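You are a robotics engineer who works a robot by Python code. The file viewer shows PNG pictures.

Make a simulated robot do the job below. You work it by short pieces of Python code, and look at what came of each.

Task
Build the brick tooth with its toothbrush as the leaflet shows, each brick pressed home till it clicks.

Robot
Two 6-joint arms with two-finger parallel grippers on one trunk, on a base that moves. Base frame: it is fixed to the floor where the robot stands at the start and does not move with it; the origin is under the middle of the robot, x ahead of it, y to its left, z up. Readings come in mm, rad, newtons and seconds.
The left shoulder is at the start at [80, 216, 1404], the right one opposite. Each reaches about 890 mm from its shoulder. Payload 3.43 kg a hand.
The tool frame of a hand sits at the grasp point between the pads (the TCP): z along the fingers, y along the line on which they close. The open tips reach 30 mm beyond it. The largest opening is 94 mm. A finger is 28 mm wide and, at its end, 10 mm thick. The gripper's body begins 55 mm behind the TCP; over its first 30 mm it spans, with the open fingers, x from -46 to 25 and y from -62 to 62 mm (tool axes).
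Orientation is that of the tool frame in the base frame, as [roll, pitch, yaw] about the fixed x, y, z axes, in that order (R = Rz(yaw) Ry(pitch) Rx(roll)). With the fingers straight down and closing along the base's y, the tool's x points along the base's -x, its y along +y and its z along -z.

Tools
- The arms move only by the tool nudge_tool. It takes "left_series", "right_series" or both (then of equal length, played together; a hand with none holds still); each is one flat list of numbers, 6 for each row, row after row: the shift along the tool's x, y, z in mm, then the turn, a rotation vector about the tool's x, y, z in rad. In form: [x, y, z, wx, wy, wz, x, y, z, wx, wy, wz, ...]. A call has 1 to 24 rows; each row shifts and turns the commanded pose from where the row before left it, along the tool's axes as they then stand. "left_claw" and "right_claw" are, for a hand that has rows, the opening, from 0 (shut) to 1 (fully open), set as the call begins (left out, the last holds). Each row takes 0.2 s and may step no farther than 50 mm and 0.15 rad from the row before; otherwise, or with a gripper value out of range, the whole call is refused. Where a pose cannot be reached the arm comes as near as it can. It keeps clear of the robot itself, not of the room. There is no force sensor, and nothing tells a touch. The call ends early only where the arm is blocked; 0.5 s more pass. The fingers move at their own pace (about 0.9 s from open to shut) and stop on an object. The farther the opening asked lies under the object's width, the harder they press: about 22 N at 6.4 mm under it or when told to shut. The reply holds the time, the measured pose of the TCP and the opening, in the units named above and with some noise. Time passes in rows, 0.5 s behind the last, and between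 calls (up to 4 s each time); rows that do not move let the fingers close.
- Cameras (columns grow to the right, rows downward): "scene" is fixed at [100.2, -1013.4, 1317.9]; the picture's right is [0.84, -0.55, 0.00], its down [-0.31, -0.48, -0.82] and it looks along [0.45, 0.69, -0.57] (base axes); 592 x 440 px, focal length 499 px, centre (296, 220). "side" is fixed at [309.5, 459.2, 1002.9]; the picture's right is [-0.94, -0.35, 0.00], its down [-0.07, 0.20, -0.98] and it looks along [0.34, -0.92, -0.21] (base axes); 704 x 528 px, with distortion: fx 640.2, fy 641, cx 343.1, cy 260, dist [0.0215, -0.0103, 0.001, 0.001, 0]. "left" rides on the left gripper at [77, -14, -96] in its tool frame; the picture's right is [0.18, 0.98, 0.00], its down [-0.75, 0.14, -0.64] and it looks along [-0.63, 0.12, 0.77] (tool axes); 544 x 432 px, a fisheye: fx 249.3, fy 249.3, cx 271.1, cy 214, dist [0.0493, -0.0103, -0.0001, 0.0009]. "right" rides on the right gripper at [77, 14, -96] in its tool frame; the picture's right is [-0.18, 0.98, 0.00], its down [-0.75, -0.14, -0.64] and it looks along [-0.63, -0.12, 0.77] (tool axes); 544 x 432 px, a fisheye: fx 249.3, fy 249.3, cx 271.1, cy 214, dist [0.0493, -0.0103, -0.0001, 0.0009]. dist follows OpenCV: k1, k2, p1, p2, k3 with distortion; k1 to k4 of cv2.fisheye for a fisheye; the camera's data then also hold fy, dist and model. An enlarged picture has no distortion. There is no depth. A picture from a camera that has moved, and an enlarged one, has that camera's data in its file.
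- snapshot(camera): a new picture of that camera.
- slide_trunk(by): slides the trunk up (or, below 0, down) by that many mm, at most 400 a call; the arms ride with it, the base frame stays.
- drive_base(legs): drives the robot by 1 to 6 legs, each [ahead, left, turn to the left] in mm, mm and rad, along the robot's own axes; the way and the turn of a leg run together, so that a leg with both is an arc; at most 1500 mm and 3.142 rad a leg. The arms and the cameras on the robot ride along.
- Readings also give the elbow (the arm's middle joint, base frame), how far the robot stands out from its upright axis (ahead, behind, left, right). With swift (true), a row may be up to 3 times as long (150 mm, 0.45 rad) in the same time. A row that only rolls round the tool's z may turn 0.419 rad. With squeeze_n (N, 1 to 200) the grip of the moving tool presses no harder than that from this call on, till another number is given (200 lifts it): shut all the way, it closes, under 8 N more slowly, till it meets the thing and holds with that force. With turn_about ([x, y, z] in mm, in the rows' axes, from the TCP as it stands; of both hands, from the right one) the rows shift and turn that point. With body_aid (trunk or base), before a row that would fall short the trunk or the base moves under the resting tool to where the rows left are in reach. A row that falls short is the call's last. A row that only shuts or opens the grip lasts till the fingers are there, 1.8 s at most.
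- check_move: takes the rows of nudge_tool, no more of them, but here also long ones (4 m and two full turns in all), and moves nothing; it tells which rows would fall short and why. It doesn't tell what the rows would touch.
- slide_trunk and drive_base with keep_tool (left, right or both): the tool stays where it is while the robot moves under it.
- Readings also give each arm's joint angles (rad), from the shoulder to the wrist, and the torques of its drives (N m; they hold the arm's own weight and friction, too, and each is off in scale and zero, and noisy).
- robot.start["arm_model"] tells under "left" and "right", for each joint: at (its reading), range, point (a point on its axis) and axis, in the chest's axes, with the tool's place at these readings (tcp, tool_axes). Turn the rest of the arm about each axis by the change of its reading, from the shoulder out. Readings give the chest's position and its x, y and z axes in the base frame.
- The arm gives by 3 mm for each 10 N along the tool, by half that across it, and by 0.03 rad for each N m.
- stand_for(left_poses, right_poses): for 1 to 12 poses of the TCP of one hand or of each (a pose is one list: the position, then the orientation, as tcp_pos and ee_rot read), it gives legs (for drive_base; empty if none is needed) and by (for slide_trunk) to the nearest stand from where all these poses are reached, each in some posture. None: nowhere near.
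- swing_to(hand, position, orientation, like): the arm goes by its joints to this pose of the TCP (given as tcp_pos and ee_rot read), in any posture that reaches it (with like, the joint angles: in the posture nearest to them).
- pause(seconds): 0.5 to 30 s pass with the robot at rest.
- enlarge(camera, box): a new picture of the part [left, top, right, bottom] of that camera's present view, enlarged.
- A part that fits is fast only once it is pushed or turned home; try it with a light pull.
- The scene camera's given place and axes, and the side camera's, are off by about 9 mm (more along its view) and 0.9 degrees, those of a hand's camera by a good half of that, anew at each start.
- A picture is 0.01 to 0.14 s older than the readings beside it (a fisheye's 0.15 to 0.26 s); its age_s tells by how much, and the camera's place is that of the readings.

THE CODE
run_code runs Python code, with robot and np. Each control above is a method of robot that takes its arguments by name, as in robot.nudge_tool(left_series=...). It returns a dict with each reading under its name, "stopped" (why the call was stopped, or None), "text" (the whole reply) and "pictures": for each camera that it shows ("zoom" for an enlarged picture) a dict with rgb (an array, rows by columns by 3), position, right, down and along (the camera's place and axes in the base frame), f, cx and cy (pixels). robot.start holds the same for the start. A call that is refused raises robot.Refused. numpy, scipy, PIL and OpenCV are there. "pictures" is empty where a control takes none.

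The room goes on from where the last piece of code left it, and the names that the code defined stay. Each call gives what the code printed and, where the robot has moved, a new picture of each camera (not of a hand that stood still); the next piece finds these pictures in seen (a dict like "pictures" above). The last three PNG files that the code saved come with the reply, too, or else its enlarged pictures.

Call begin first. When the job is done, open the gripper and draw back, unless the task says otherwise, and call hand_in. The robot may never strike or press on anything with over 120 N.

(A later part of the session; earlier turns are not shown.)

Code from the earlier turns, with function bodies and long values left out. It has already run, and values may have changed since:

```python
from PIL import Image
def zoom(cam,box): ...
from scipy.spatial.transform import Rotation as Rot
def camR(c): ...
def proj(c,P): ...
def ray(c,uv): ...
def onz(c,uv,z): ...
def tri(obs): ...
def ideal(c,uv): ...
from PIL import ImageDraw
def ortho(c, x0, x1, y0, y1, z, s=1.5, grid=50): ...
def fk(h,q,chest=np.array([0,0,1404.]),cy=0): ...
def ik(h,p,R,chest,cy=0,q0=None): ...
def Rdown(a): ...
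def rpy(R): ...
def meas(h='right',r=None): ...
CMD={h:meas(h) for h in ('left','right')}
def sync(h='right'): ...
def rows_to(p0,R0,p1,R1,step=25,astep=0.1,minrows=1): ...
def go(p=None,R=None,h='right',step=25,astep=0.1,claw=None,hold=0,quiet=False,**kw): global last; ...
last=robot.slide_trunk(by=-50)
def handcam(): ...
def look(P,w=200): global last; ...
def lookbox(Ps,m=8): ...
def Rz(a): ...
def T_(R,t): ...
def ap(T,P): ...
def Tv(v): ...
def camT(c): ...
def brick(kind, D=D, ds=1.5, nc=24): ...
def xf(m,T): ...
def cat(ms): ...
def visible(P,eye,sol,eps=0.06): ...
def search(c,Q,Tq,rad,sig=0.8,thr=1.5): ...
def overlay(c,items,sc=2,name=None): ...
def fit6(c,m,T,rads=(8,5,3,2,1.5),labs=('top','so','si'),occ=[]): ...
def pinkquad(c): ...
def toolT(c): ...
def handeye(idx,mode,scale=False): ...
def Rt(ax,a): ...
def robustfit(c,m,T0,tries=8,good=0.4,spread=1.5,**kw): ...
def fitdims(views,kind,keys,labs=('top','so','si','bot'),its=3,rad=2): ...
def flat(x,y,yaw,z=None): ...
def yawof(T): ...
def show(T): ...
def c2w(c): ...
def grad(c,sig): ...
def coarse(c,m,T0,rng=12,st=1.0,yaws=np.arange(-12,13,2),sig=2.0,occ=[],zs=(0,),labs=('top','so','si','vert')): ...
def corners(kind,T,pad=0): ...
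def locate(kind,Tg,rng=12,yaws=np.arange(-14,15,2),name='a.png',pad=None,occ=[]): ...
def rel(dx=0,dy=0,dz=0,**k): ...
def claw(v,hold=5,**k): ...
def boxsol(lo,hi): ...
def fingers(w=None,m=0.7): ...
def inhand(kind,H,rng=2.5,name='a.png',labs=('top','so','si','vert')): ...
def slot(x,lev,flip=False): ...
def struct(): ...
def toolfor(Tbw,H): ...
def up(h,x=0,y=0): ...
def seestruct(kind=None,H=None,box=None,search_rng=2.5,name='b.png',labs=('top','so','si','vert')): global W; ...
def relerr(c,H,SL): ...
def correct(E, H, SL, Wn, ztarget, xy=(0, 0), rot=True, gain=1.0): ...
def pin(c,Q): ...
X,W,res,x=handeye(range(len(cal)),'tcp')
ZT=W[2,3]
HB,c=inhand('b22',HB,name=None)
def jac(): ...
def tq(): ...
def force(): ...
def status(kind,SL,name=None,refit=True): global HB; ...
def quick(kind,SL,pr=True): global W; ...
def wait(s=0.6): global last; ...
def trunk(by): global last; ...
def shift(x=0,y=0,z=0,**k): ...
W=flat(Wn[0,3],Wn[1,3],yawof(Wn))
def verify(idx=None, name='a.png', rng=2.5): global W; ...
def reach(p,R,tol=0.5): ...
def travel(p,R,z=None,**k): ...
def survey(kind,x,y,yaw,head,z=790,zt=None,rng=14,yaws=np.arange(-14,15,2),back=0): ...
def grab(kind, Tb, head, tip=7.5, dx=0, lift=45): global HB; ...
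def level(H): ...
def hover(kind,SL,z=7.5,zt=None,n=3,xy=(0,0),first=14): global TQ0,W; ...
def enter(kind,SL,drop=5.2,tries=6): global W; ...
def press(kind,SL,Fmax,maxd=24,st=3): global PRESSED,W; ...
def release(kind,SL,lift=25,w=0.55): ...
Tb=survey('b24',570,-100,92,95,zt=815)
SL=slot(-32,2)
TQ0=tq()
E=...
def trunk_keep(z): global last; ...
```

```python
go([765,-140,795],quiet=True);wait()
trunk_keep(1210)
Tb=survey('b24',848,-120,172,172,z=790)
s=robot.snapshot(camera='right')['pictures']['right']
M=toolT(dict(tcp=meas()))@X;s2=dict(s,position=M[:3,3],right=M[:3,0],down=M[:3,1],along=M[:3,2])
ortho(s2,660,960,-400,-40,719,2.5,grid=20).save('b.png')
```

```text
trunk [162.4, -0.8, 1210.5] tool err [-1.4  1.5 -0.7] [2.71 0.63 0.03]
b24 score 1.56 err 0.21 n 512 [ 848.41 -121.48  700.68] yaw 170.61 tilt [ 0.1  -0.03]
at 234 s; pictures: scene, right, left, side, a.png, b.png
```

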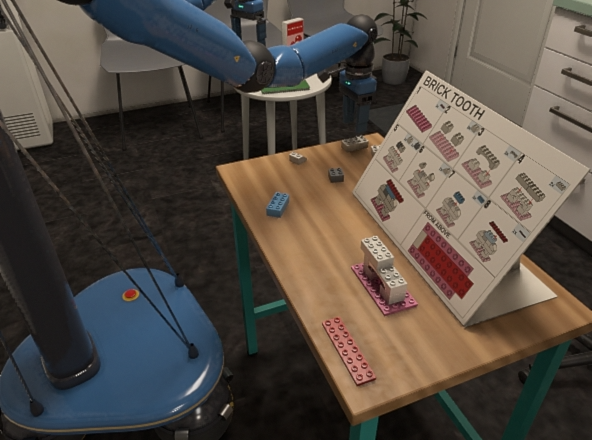

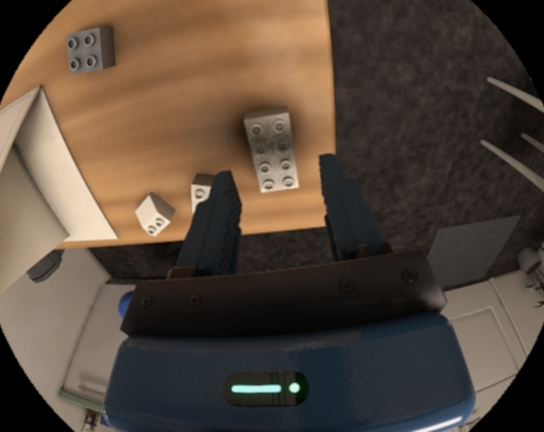

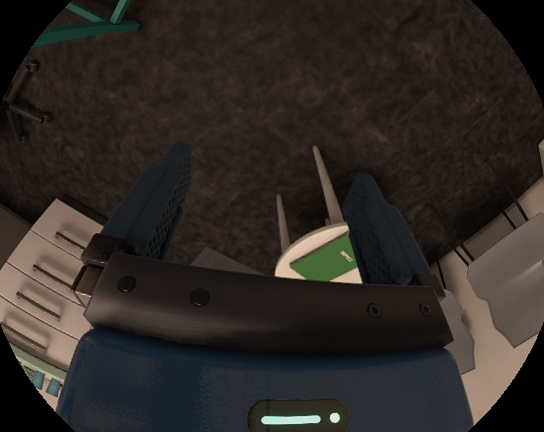

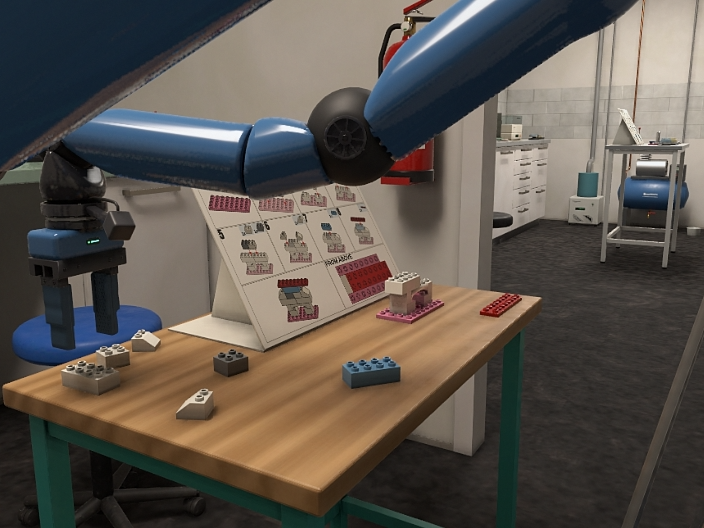

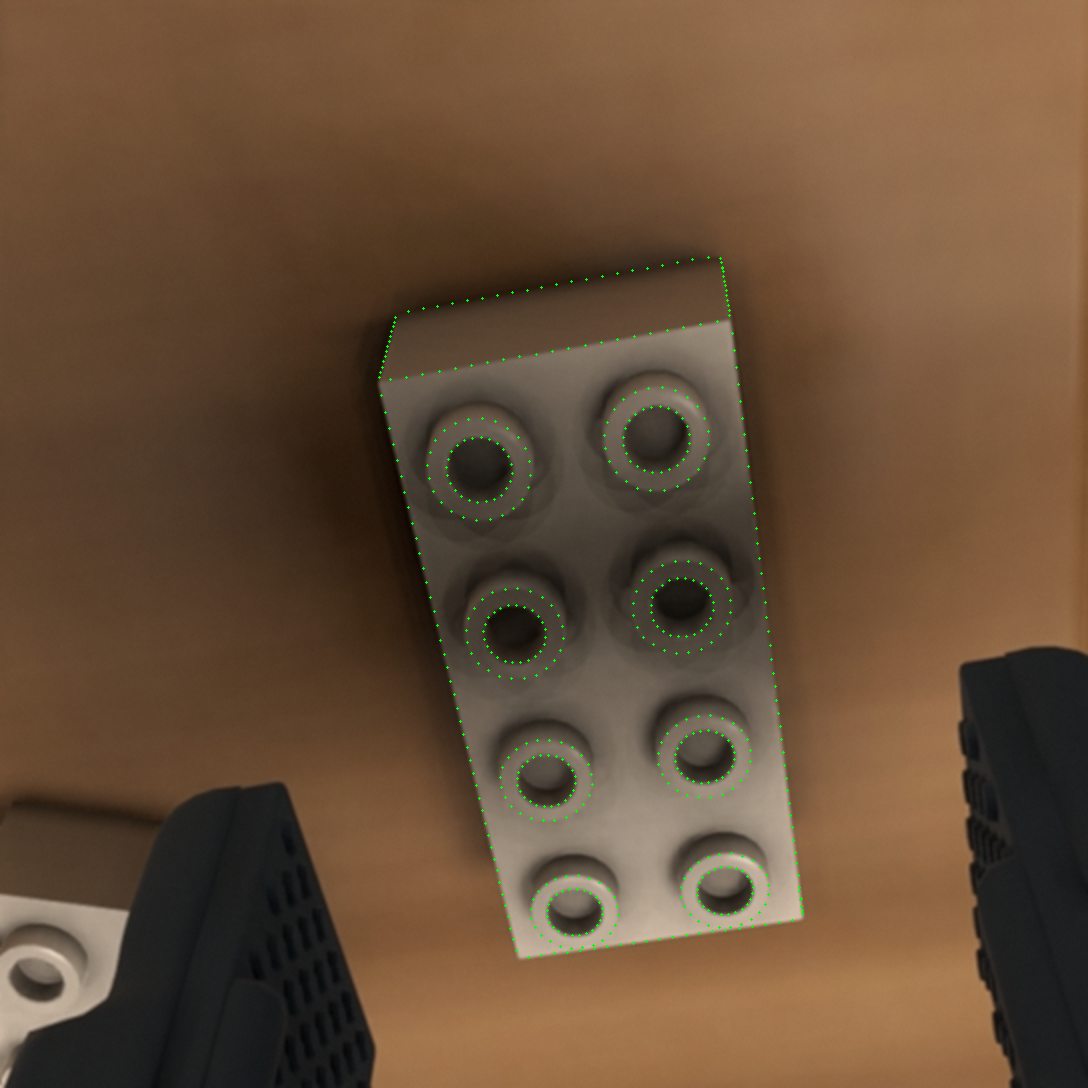

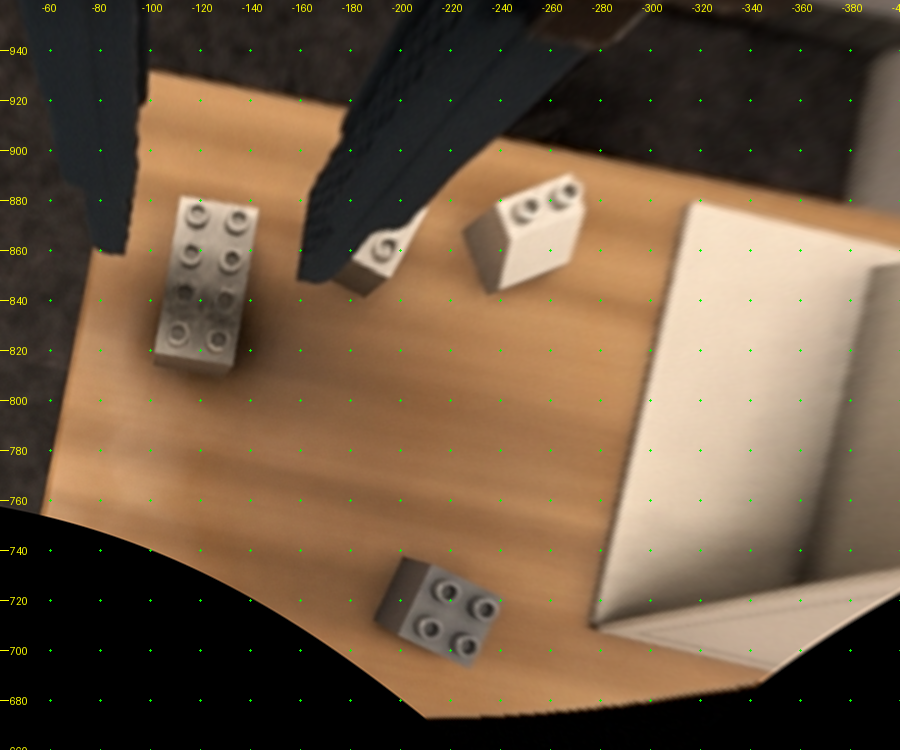

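```python
LV=[s2]
def grab(kind,Tb,head,tip=7.5,dx=0,lift=45,op=0.48):
    global HB
    k=90 if kind=='b22' else 180
    a=yawof(Tb);a+=k*np.round((head-a)/k);R=Rdown(a)
    if kind!='slope': Tb=flat(Tb[0,3],Tb[1,3],a+180)
    p=ap(Tb,[[dx,0,0]])[0];p[2]=ZT+30+tip+1.6
    reach(p,R);go(p+[0,0,30],R,claw=op,step=15,quiet=True);wait()
    for i in range(3):
        T,c=locate(kind,Tb,3,[-1,0,1],pad=4,name=None);Tb=flat(T[0,3],T[1,3],yawof(T))
        H=X@c['T'];g=ap(H,[[dx,0,0]])[0];yw=(np.degrees(np.arctan2(H[1,0],H[0,0]))+90)%180-90
        print('   grip point in tool',g,'yaw %.2f'%yw)
        assert np.hypot(g[0],g[1])<7 and abs(yw)<4
        pc,Rc=CMD['right'];d=Rc@np.array([g[0],g[1],0]);d[2]=-(g[2]-30-tip)
        if i==0: d[2]+=5
        go(pc+d,Rc@Rz(yw),step=8,quiet=True);wait()
        if i>0: break
    T,c=locate(kind,Tb,3,[-1,0,1],pad=4,name=None);HB=X@c['T'];print('   before closing',show(HB))
    claw(0,quiet=True);wait(0.5);print('   width',last['right_gripper_width'])
    rel(dz=lift,step=8,quiet=True);wait()
    HB[1,3]=0.15;HB,c=inhand(kind,HB);print('   width',last['right_gripper_width'])
grab('b24',Tb,172,tip=5,dx=-8,lift=55)
go([765,-140,795],quiet=True);wait()
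trunk_keep(1353)
```

```text
b24 score 1.73 err 0.21 n 511 [ 848.76 -121.34  699.93] yaw -9.41 tilt [ 0.09 -0.08]
   grip point in tool [-1.16 -0.97 65.46] yaw 0.09
b24 score 1.56 err 0.25 n 502 [ 847.55 -120.53  700.72] yaw -9.41 tilt [ 0.05 -0.05]
   grip point in tool [ 0.55 -0.09 39.44] yaw 0.08
b24 score 1.48 err 0.22 n 502 [ 847.16 -121.21  700.53] yaw -9.42 tilt [ 0.05 -0.11]
   before closing [-7.18 -0.21 35.07] yaw -179.92 tilt [0.08 0.04]
   width 30.8
in hand score 1.45 err 0.26 n 462 [-7.15 -0.01 35.19] yaw -179.47 tilt [0.15 0.12] pitch/roll [0.15 0.12]
   width 30.8
trunk [162.0, 0.3, 1353.1] tool err [-1.5  1.3 -0.5] [1.24 3.85 4.19]
at 249 s; pictures: scene, right, left, side, a.png
```

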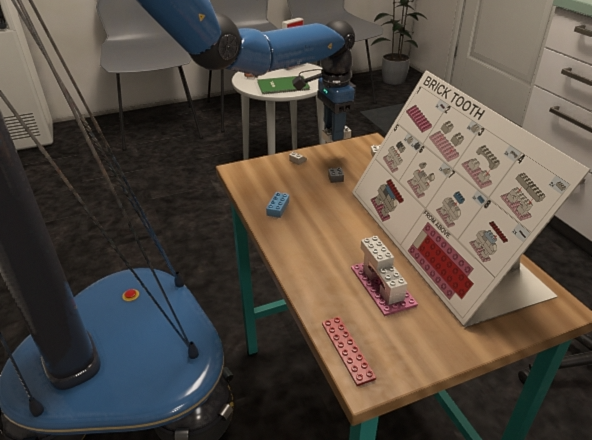

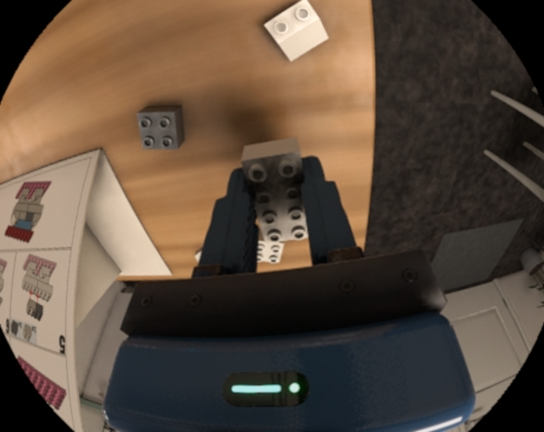

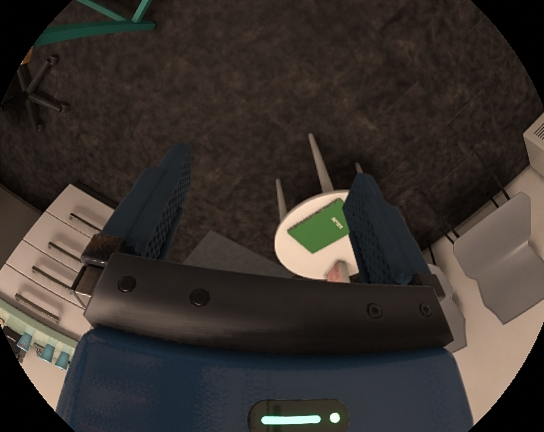

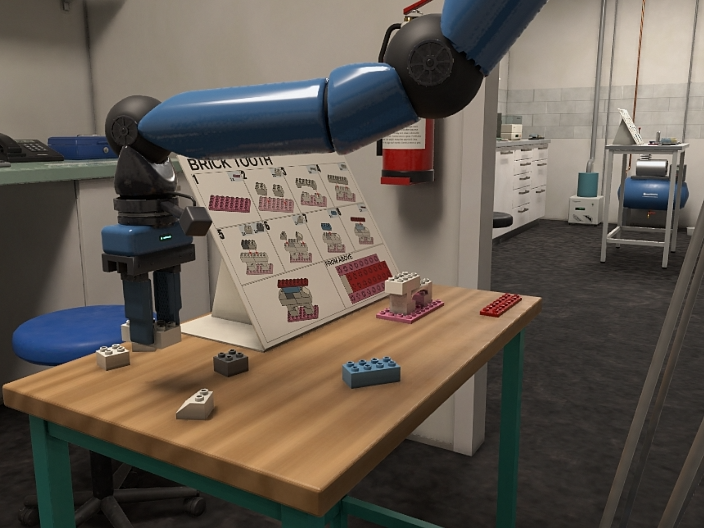

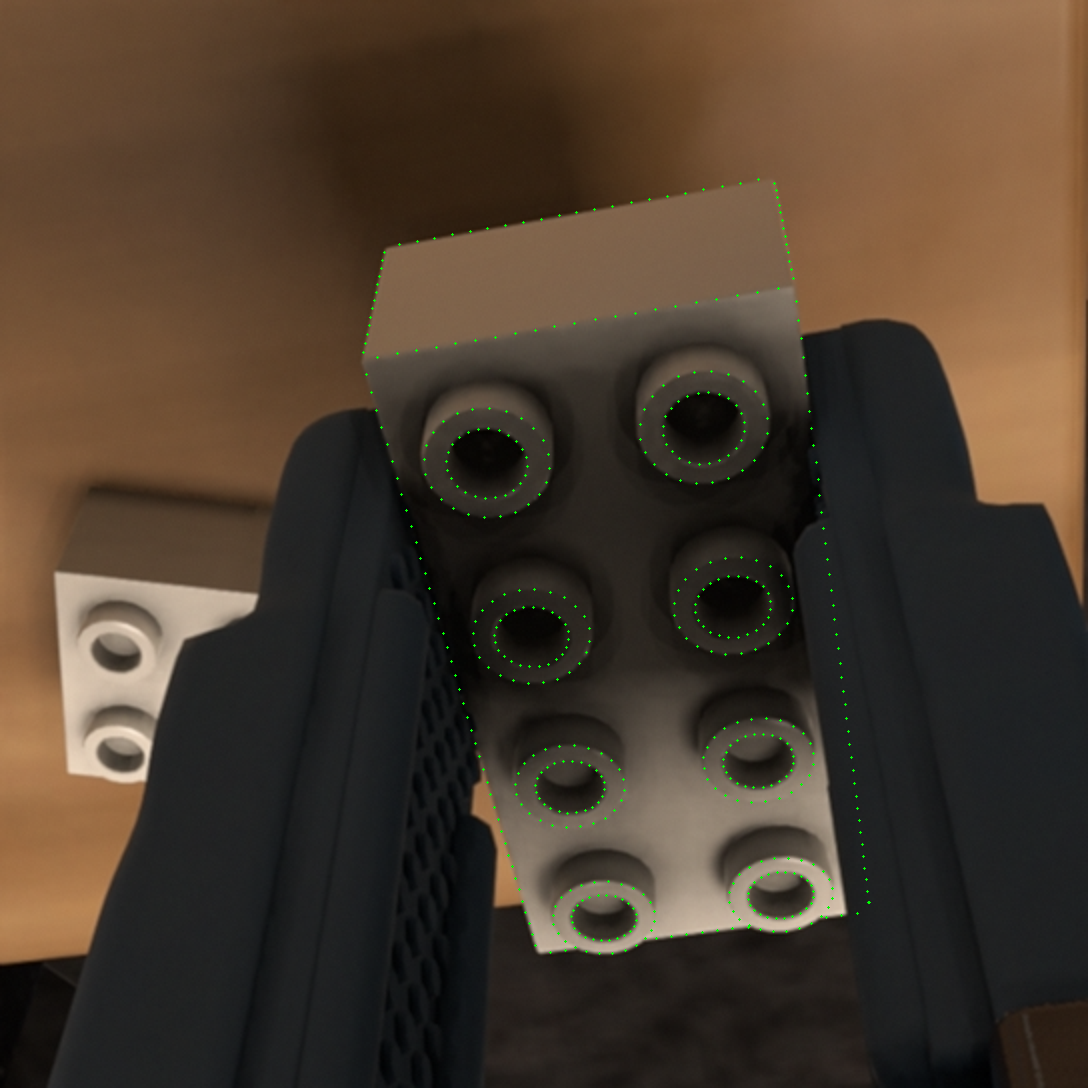

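```python
def hover2(kind,SL,zt,side,z=7.5,xy=(0,0),n=3):
    # come down clear of a neighbour (side = offset along the plate), then slide in
    global W,TQ0,HB
    p,R=toolfor(W@SL@up(30,*side),HB);travel(p,R,zt)
    HB,c=inhand(kind,HB,rng=1)
    Wn,c=seestruct(kind,HB,search_rng=4,name=None);W=flat(Wn[0,3],Wn[1,3],yawof(Wn));E=relerr(c,HB,SL)
    correct(E,HB,SL,Wn,z+1.5,side);wait()
    Wn,c=seestruct(kind,HB,search_rng=2);E=relerr(c,HB,SL)
    correct(E,HB,SL,Wn,z,xy);wait()
    for k in range(2,n+2):
        Wn,c,E=quick(kind,SL);d=(np.r_[xy,z]-E[:3,3])/k
        shift(*(SL[:3,:3]@d));wait()
    TQ0=tq()
travel([600,-300,840],Rdown(125),840)
SL=slot(32,2)
hover2('b24',SL,840,(3.5,0),xy=(0.25,0))
```

```text
in hand score 1.80 err 0.21 n 481 [-7.24  0.06 35.23] yaw -179.62 tilt [ 0.35 -0.02] pitch/roll [ 0.35 -0.02]
struct score 2.58 err 0.14 n 1187 f 518 [ 564.48 -557.79  700.59] yaw -102.54 tilt [ 0.26 -0.06]
  brick vs slot [ 3.26  0.02 28.2 ] rot deg [-0.06 -0.11  0.1 ]
right at [ 560.2 -585.7  791.1] err [1.54 0.88 0.37] rot err mrad [ 1.65  9.7  -0.34] w 30.8 chest 1352.3
struct score 2.84 err 0.14 n 1020 f 484 [ 564.92 -557.58  700.82] yaw -102.51 tilt [ 0.24 -0.06]
  brick vs slot [3.9  0.65 9.97] rot deg [-0.07 -0.1   0.09]
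right at [ 558.4 -582.5  787.5] err [-0.37  0.43 -0.77] rot err mrad [1.6  3.55 4.3 ] w 30.8 chest 1352.3
  E [ 0.61 -0.39  7.03] [0.32 0.09 0.11] e 0.13 read-cmd [-0.32 -0.55 -0.77]
  E [ 0.28 -0.46  8.1 ] [0.3  0.09 0.03] e 0.12 read-cmd [-0.71 -0.46  0.49]
  E [ 0.24 -0.15  7.47] [0.31 0.09 0.04] e 0.12 read-cmd [-0.25  0.1  -0.91]
at 264 s; pictures: scene, right, side, a.png, b.png
```

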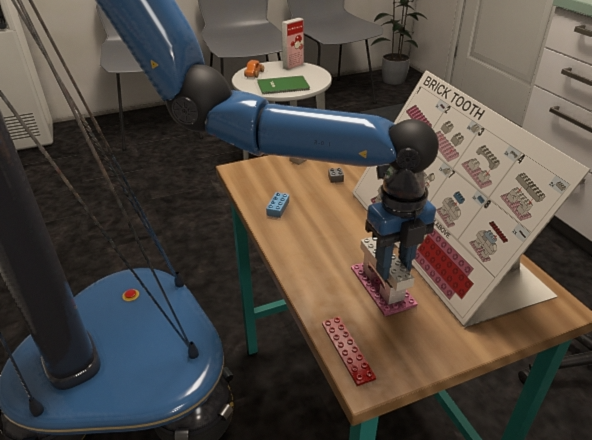

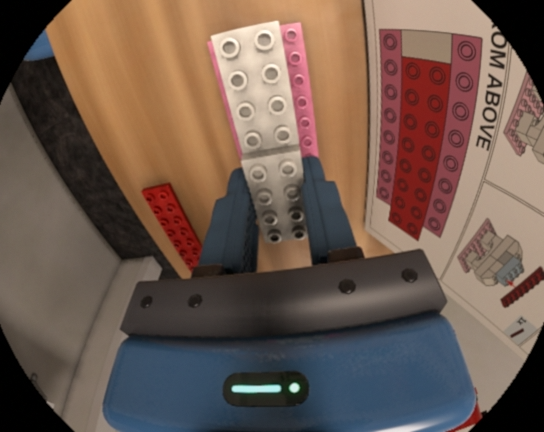

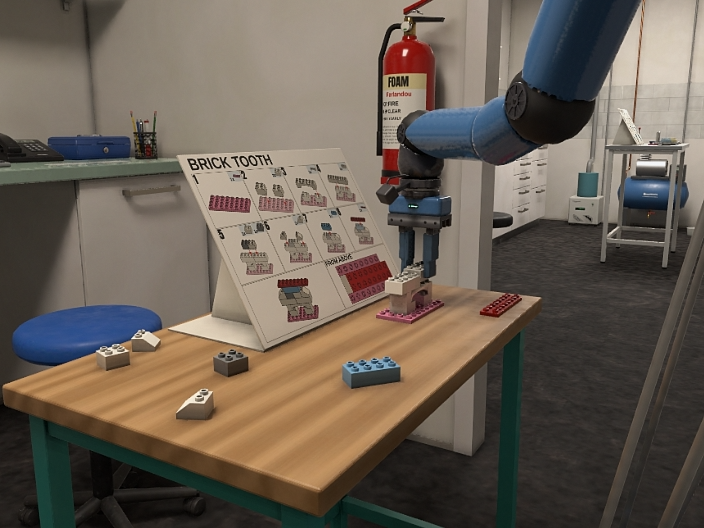

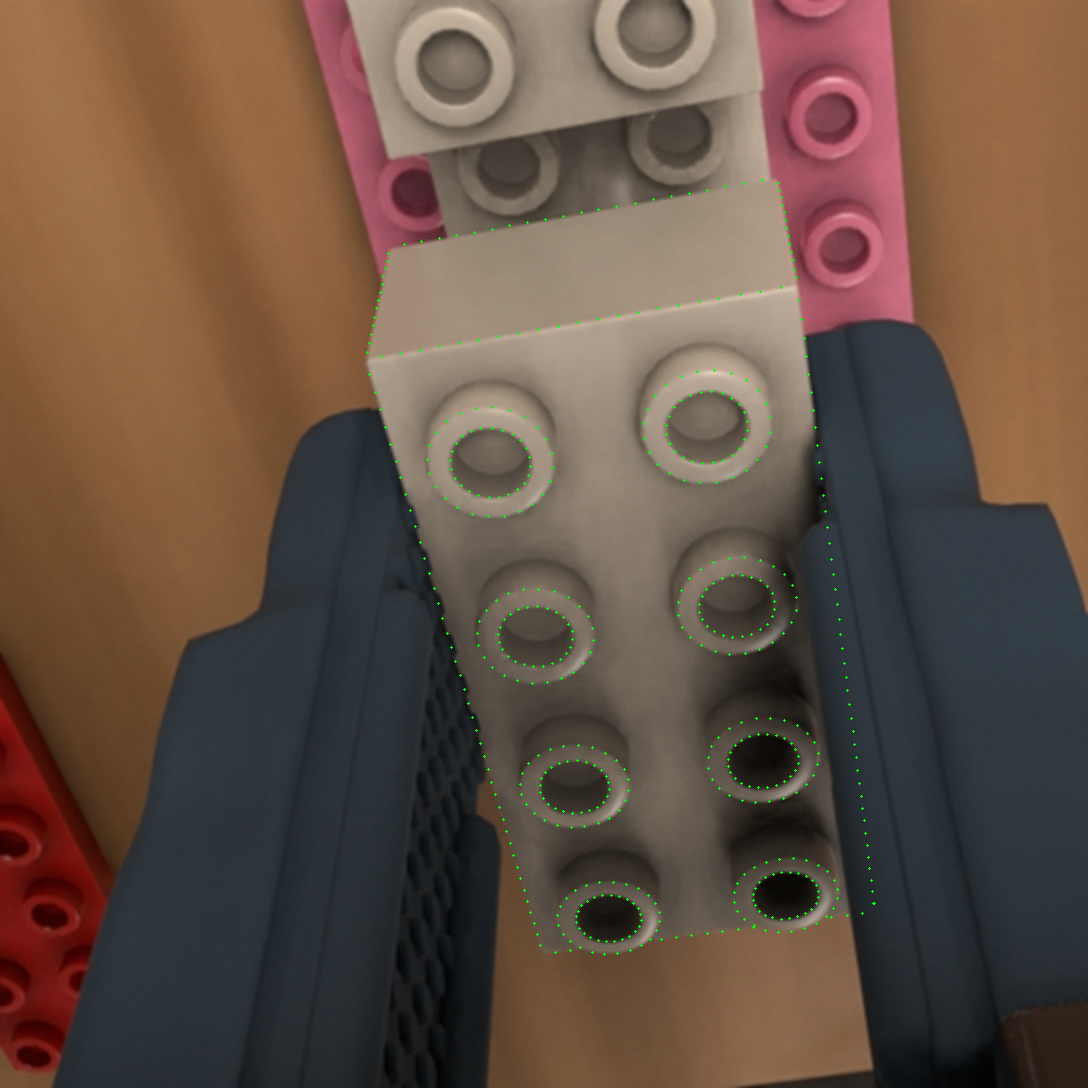

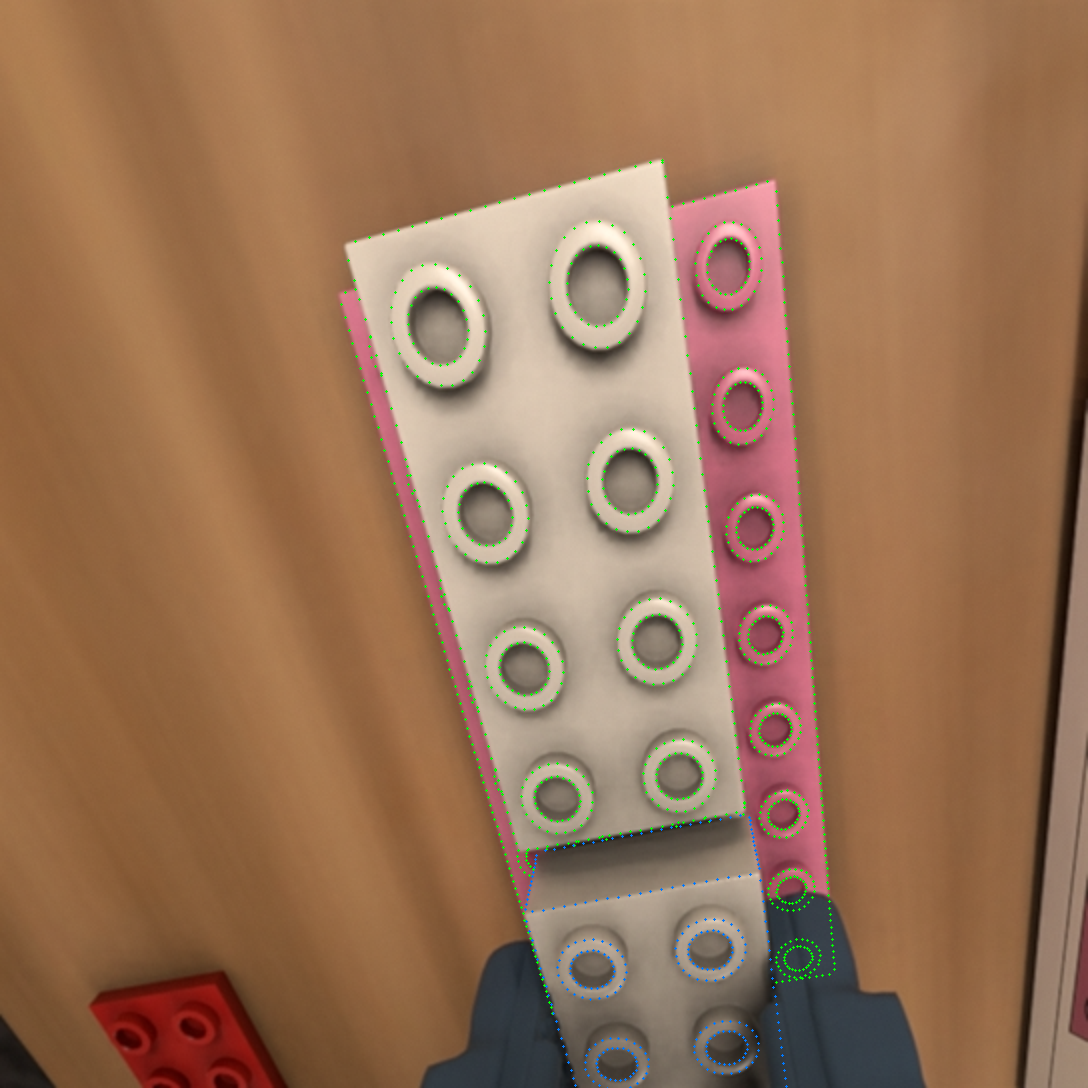

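```python
if enter('b24',SL):
    E=press('b24',SL,21)
    H,c=inhand('b24',HB,name=None);Wn,c=seestruct('b24',H,name=None);E=relerr(c,H,SL)
z=zoom('side',[355,245,475,335]);z=zoom('scene',[335,230,445,315])
```

```text
E [ 0.11 -0.02  3.4 ] [ 0.34  0.03 -0.02] e 0.13 read-cmd [-0.61  0.29  1.29]
  F [ 0.36 -0.74  2.01]
  E [0.1  0.   3.08] [ 0.34 -0.02 -0.02] e 0.13 read-cmd [-0.61  0.29  3.89]
  d 3 F [-1.33  0.36  8.79]
  E [0.1  0.01 2.7 ] [ 0.37 -0.08 -0.03] e 0.13 read-cmd [-0.8  -0.67  5.29]
  d 6 F [-2.35  1.35 14.44]
  E [0.11 0.02 0.02] [ 0.32 -0.09 -0.04] e 0.12 read-cmd [-1.34  0.85  6.19]
  d 9 F [-2.24  1.88 14.14]
  E [0.11 0.03 0.02] [ 0.33 -0.12 -0.05] e 0.12 read-cmd [-1.34  0.85  9.19]
  d 12 F [-2.85  2.68 19.71]
  E [ 0.13  0.05 -0.05] [ 0.44 -0.19 -0.08] e 0.12 read-cmd [-1.34  0.85 12.09]
  d 15 F [-4.13  3.5  25.84]
in hand score 1.77 err 0.22 n 463 [-7.31 -0.02 35.23] yaw -179.73 tilt [0.3  0.22] pitch/roll [0.3  0.22]
struct score 2.69 err 0.12 n 960 f 459 [ 565.57 -557.88  700.64] yaw -102.39 tilt [ 0.28 -0.07]
  brick vs slot [ 0.2  -0.03 -0.05] rot deg [ 0.2  -0.14  0.03]
at 272 s; pictures: scene, right, side, 520_zoom.png, 521_zoom.png, 522_zoom.png
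```

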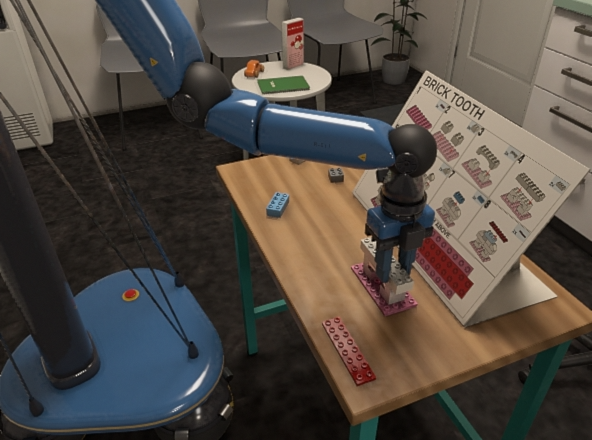

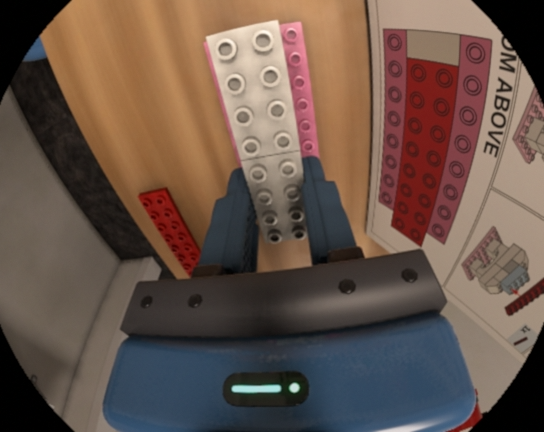

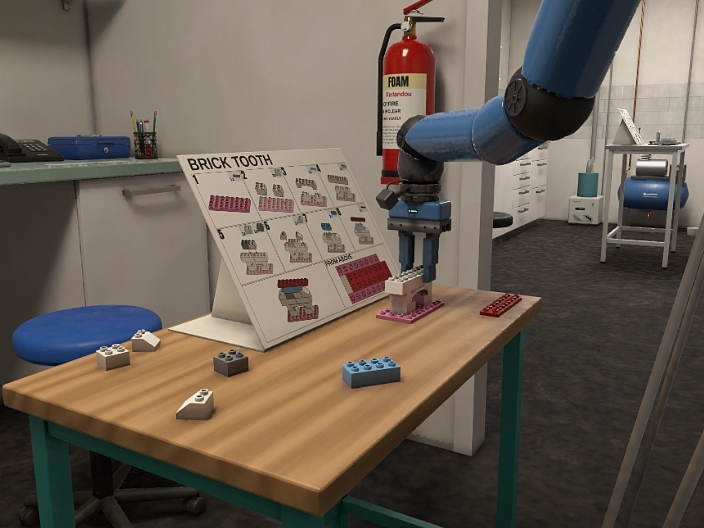

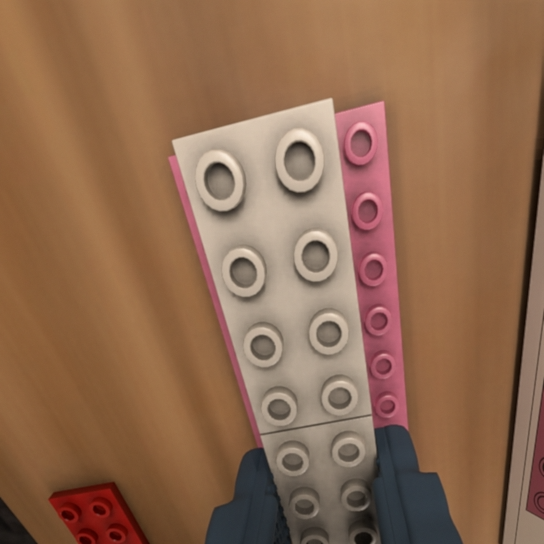

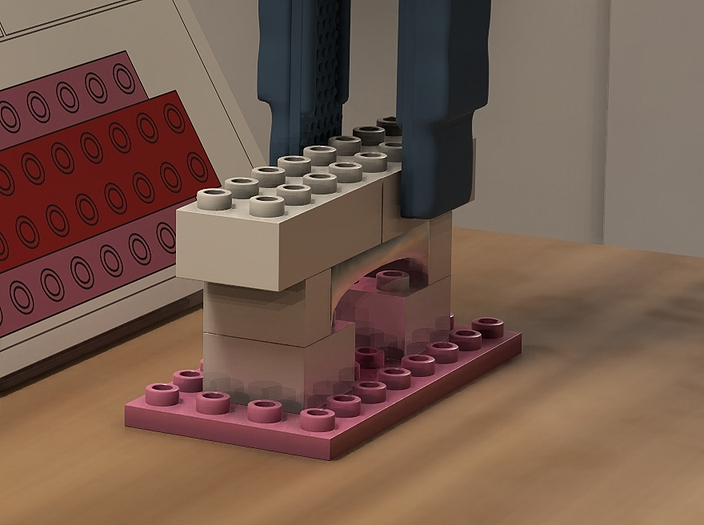

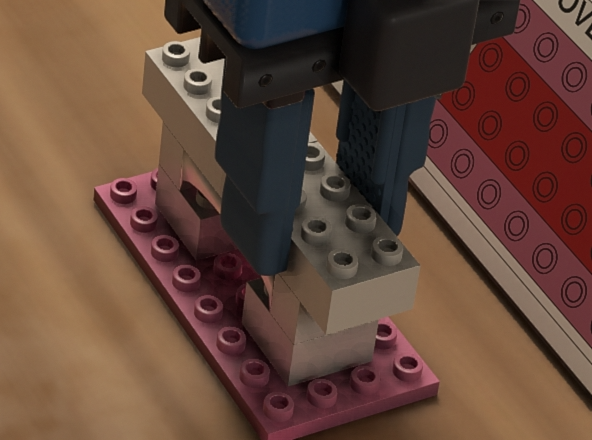

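```python
c=release('b24',SL,lift=30)
def snap():
    s=robot.snapshot(camera='right')['pictures']['right'];M=toolT(dict(tcp=meas()))@X
    return dict(s,position=M[:3,3],right=M[:3,0],down=M[:3,1],along=M[:3,2])
travel([600,-300,840],Rdown(125),840)
travel([700,-190,820],Rdown(159),840)
s1=snap()
Tb=survey('b22',716,-217,159,159,z=785,yaws=np.arange(-20,21,2))
s3=snap()
def drawleaf(s):
    im=Image.fromarray(s['rgb']).resize((1088,864),Image.BICUBIC);d=ImageDraw.Draw(im)
    for u,v in proj(s,np.linspace([710,-278,702],[858,-311.5,965],25))*2: d.ellipse([u-2,v-2,u+2,v+2],fill=(255,0,0))
    return im
drawleaf(s1).save('b.png');drawleaf(s3).save('c.png')
```

```text
struct score 1.95 err 0.14 n 1708 f 475 [ 563.35 -558.52  702.08] yaw -102.71 tilt [ 0.22 -0.05]
    0 plate top centre off [ 0.01 -0.01 -0.16] rot [ 0.07 -0.14  0.01] e 0.14 n 688
    4 b24 top centre off [-0.    0.   -0.08] rot [0.02 0.23 0.01] e 0.11 n 513
    5 b24 top centre off [ 0.12 -0.02 -0.11] rot [ 0.11 -0.15  0.04] e 0.13 n 506
b22 score 1.21 err 0.25 n 284 [ 713.08 -218.98  699.94] yaw 154.64 tilt [ 0.16 -0.12]
at 287 s; pictures: scene, right, side, a.png, b.png, c.png
```

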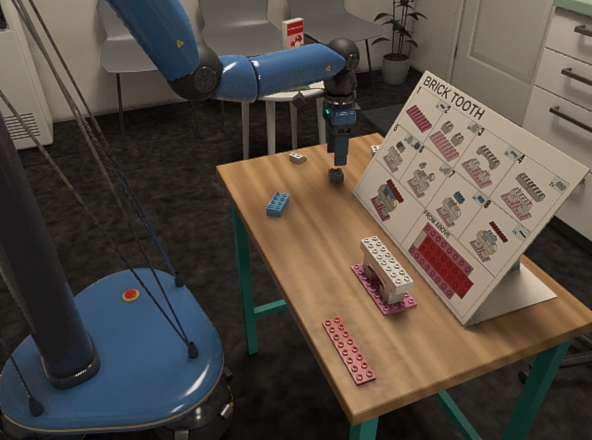

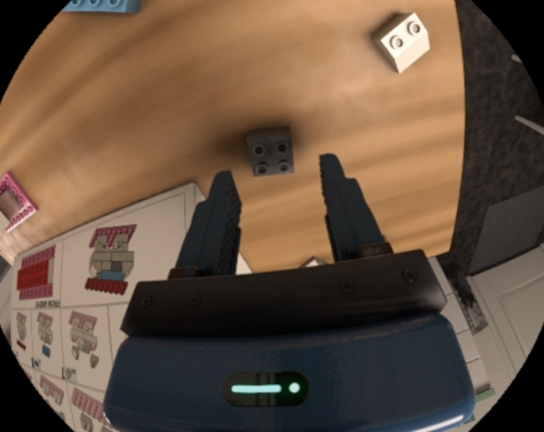

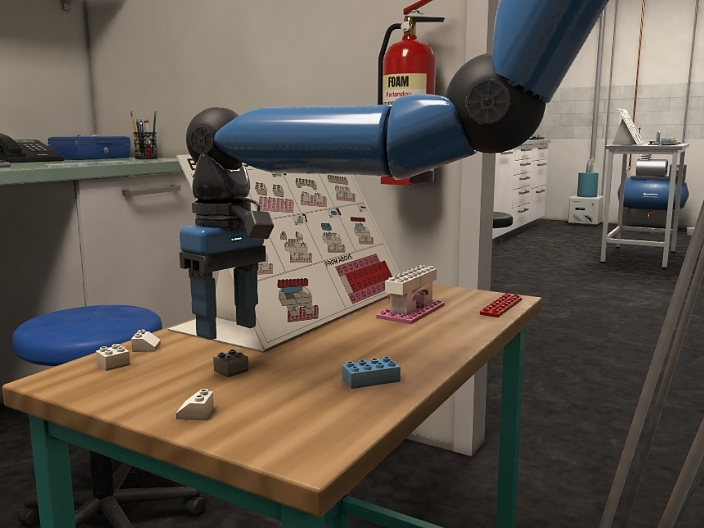

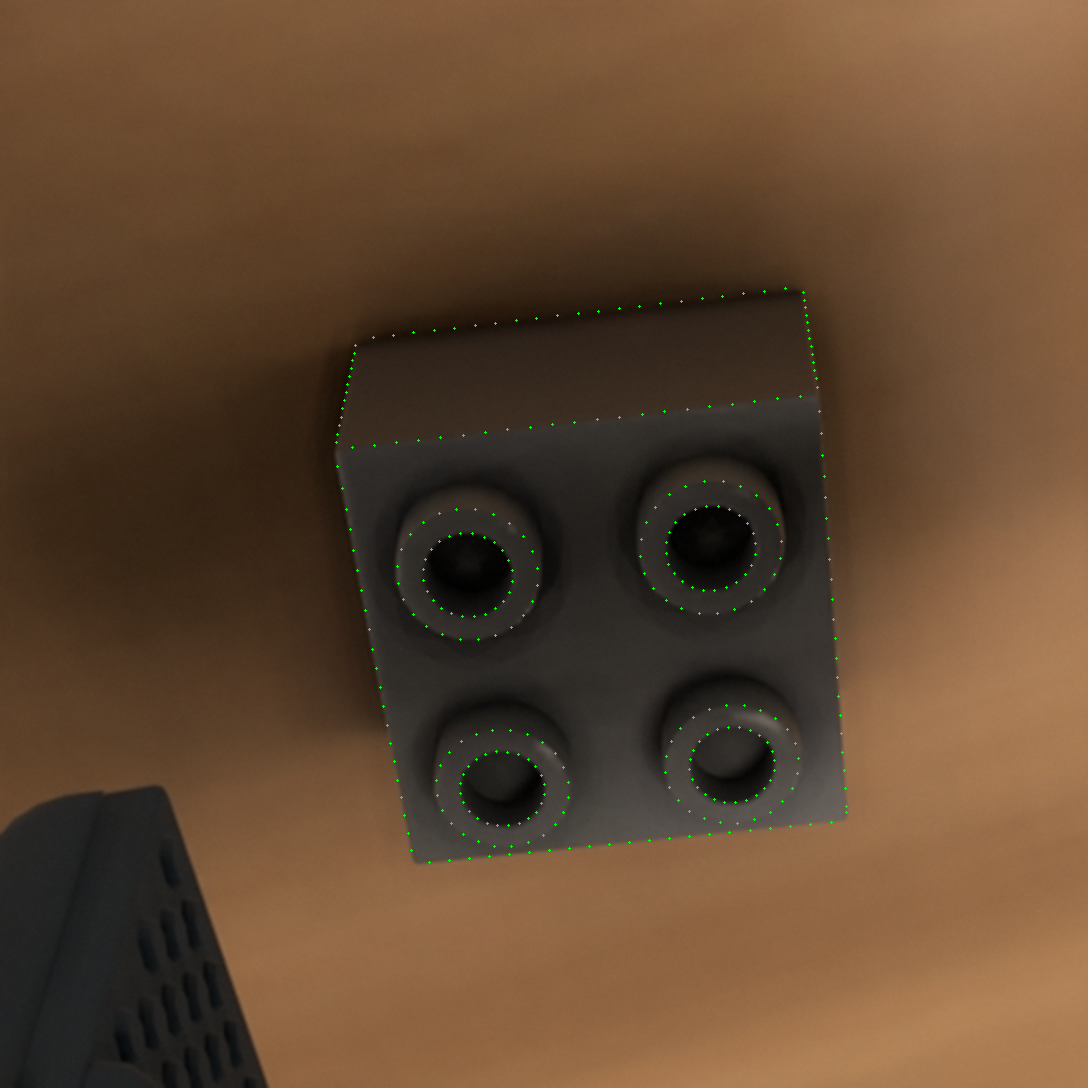

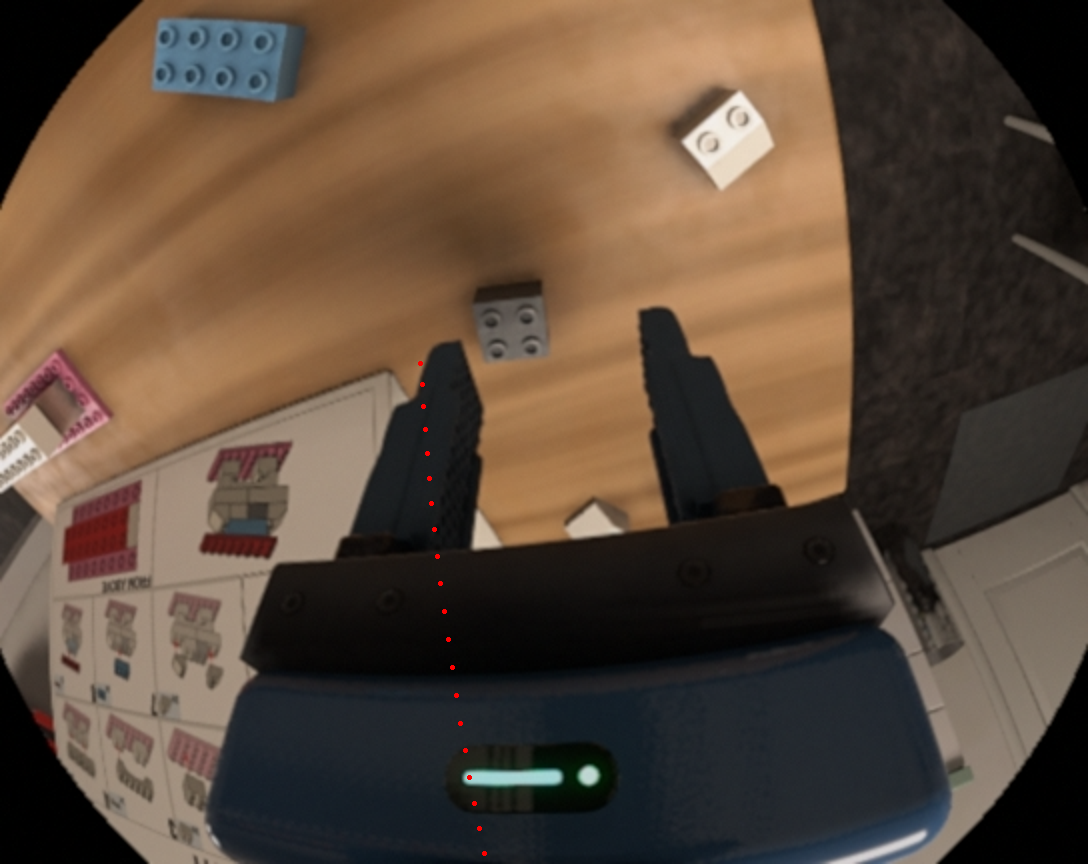

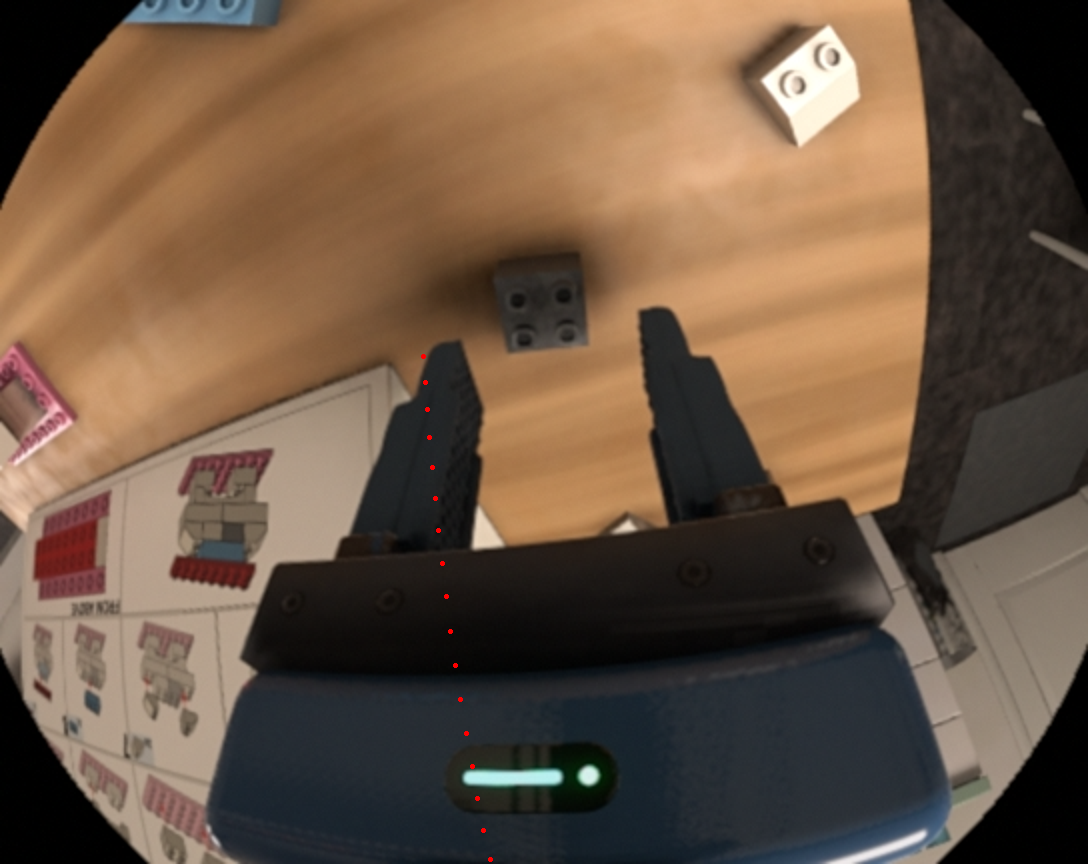

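```python
print(tri([(s1,(195,185.5)),(s3,(194,182.5)),(s2,(41,86))]),onz(s2,[(41,86),(117,238)],702))
grab('b22',Tb,159,tip=5,lift=50)
travel([690,-200,800],CMD['right'][1])
travel([600,-300,860],Rdown(125),860)
SL=slot(-16,3)
p,R=toolfor(W@SL@up(22),HB);travel(p,R,860)
HB,c=inhand('b22',HB,rng=1)
hover('b22',SL)
```

```text
(array([ 704.15, -294.65,  702.49]), [array([ 0.3, -0.2]), array([-0.4,  0.3]), array([ 0. , -0.1])]) [[ 704.   -295.26  702.  ]
 [ 890.11 -339.3   702.  ]]
b22 score 1.04 err 0.28 n 272 [ 714.21 -218.88  700.15] yaw -25.43 tilt [ 0.04 -0.33]
   grip point in tool [-2.04 -1.18 65.  ] yaw 0.21
b22 score 1.01 err 0.23 n 255 [ 714.35 -219.5   699.7 ] yaw -25.52 tilt [ 0.05 -0.19]
   grip point in tool [ 0.16  0.62 40.72] yaw 0.30
b22 score 1.16 err 0.25 n 256 [ 714.02 -219.6   700.86] yaw -25.48 tilt [ 0.03 -0.14]
   before closing [-0.57  0.33 34.81] yaw 179.80 tilt [0.19 0.2 ]
   width 30.6
in hand score 1.08 err 0.32 n 212 [-0.22 -0.02 35.56] yaw 179.86 tilt [0.5 0.2] pitch/roll [0.5 0.2]
   width 30.6
in hand score 1.20 err 0.31 n 248 [-0.32  0.   35.6 ] yaw 179.92 tilt [0.73 0.15] pitch/roll [0.73 0.15]
struct score 2.23 err 0.16 n 1043 f 626 [ 563.17 -558.86  701.17] yaw -102.76 tilt [ 0.23 -0.03]
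  brick vs slot [-0.01 -0.33 15.09] rot deg [-0.04  0.03  0.03]
right at [ 566.9 -540.8  808.7] err [-0.13  2.28 -0.72] rot err mrad [2.05 5.64 0.08] w 30.6 chest 1353.1
  E [-0.4  -0.9   8.72] [-0.03  0.03  0.03] e 0.16 read-cmd [-2.2  -0.63 -0.72]
right at [ 568.1 -542.9  807.8] err [ 0.3   0.74 -0.4 ] rot err mrad [2.73 6.06 0.55] w 30.6 chest 1353.1
  E [-0.12  0.2   7.41] [-0.04  0.03  0.03] e 0.16 read-cmd [-0.77  0.03 -0.4 ]
  E [-0.13  0.24  7.43] [-0.03  0.04  0.03] e 0.16 read-cmd [-0.85  0.23 -0.44]
  E [0.81 0.11 7.1 ] [-0.03  0.04  0.02] e 0.16 read-cmd [ 0.67  0.66 -0.96]
at 313 s; pictures: scene, right, side, a.png, b.png
```

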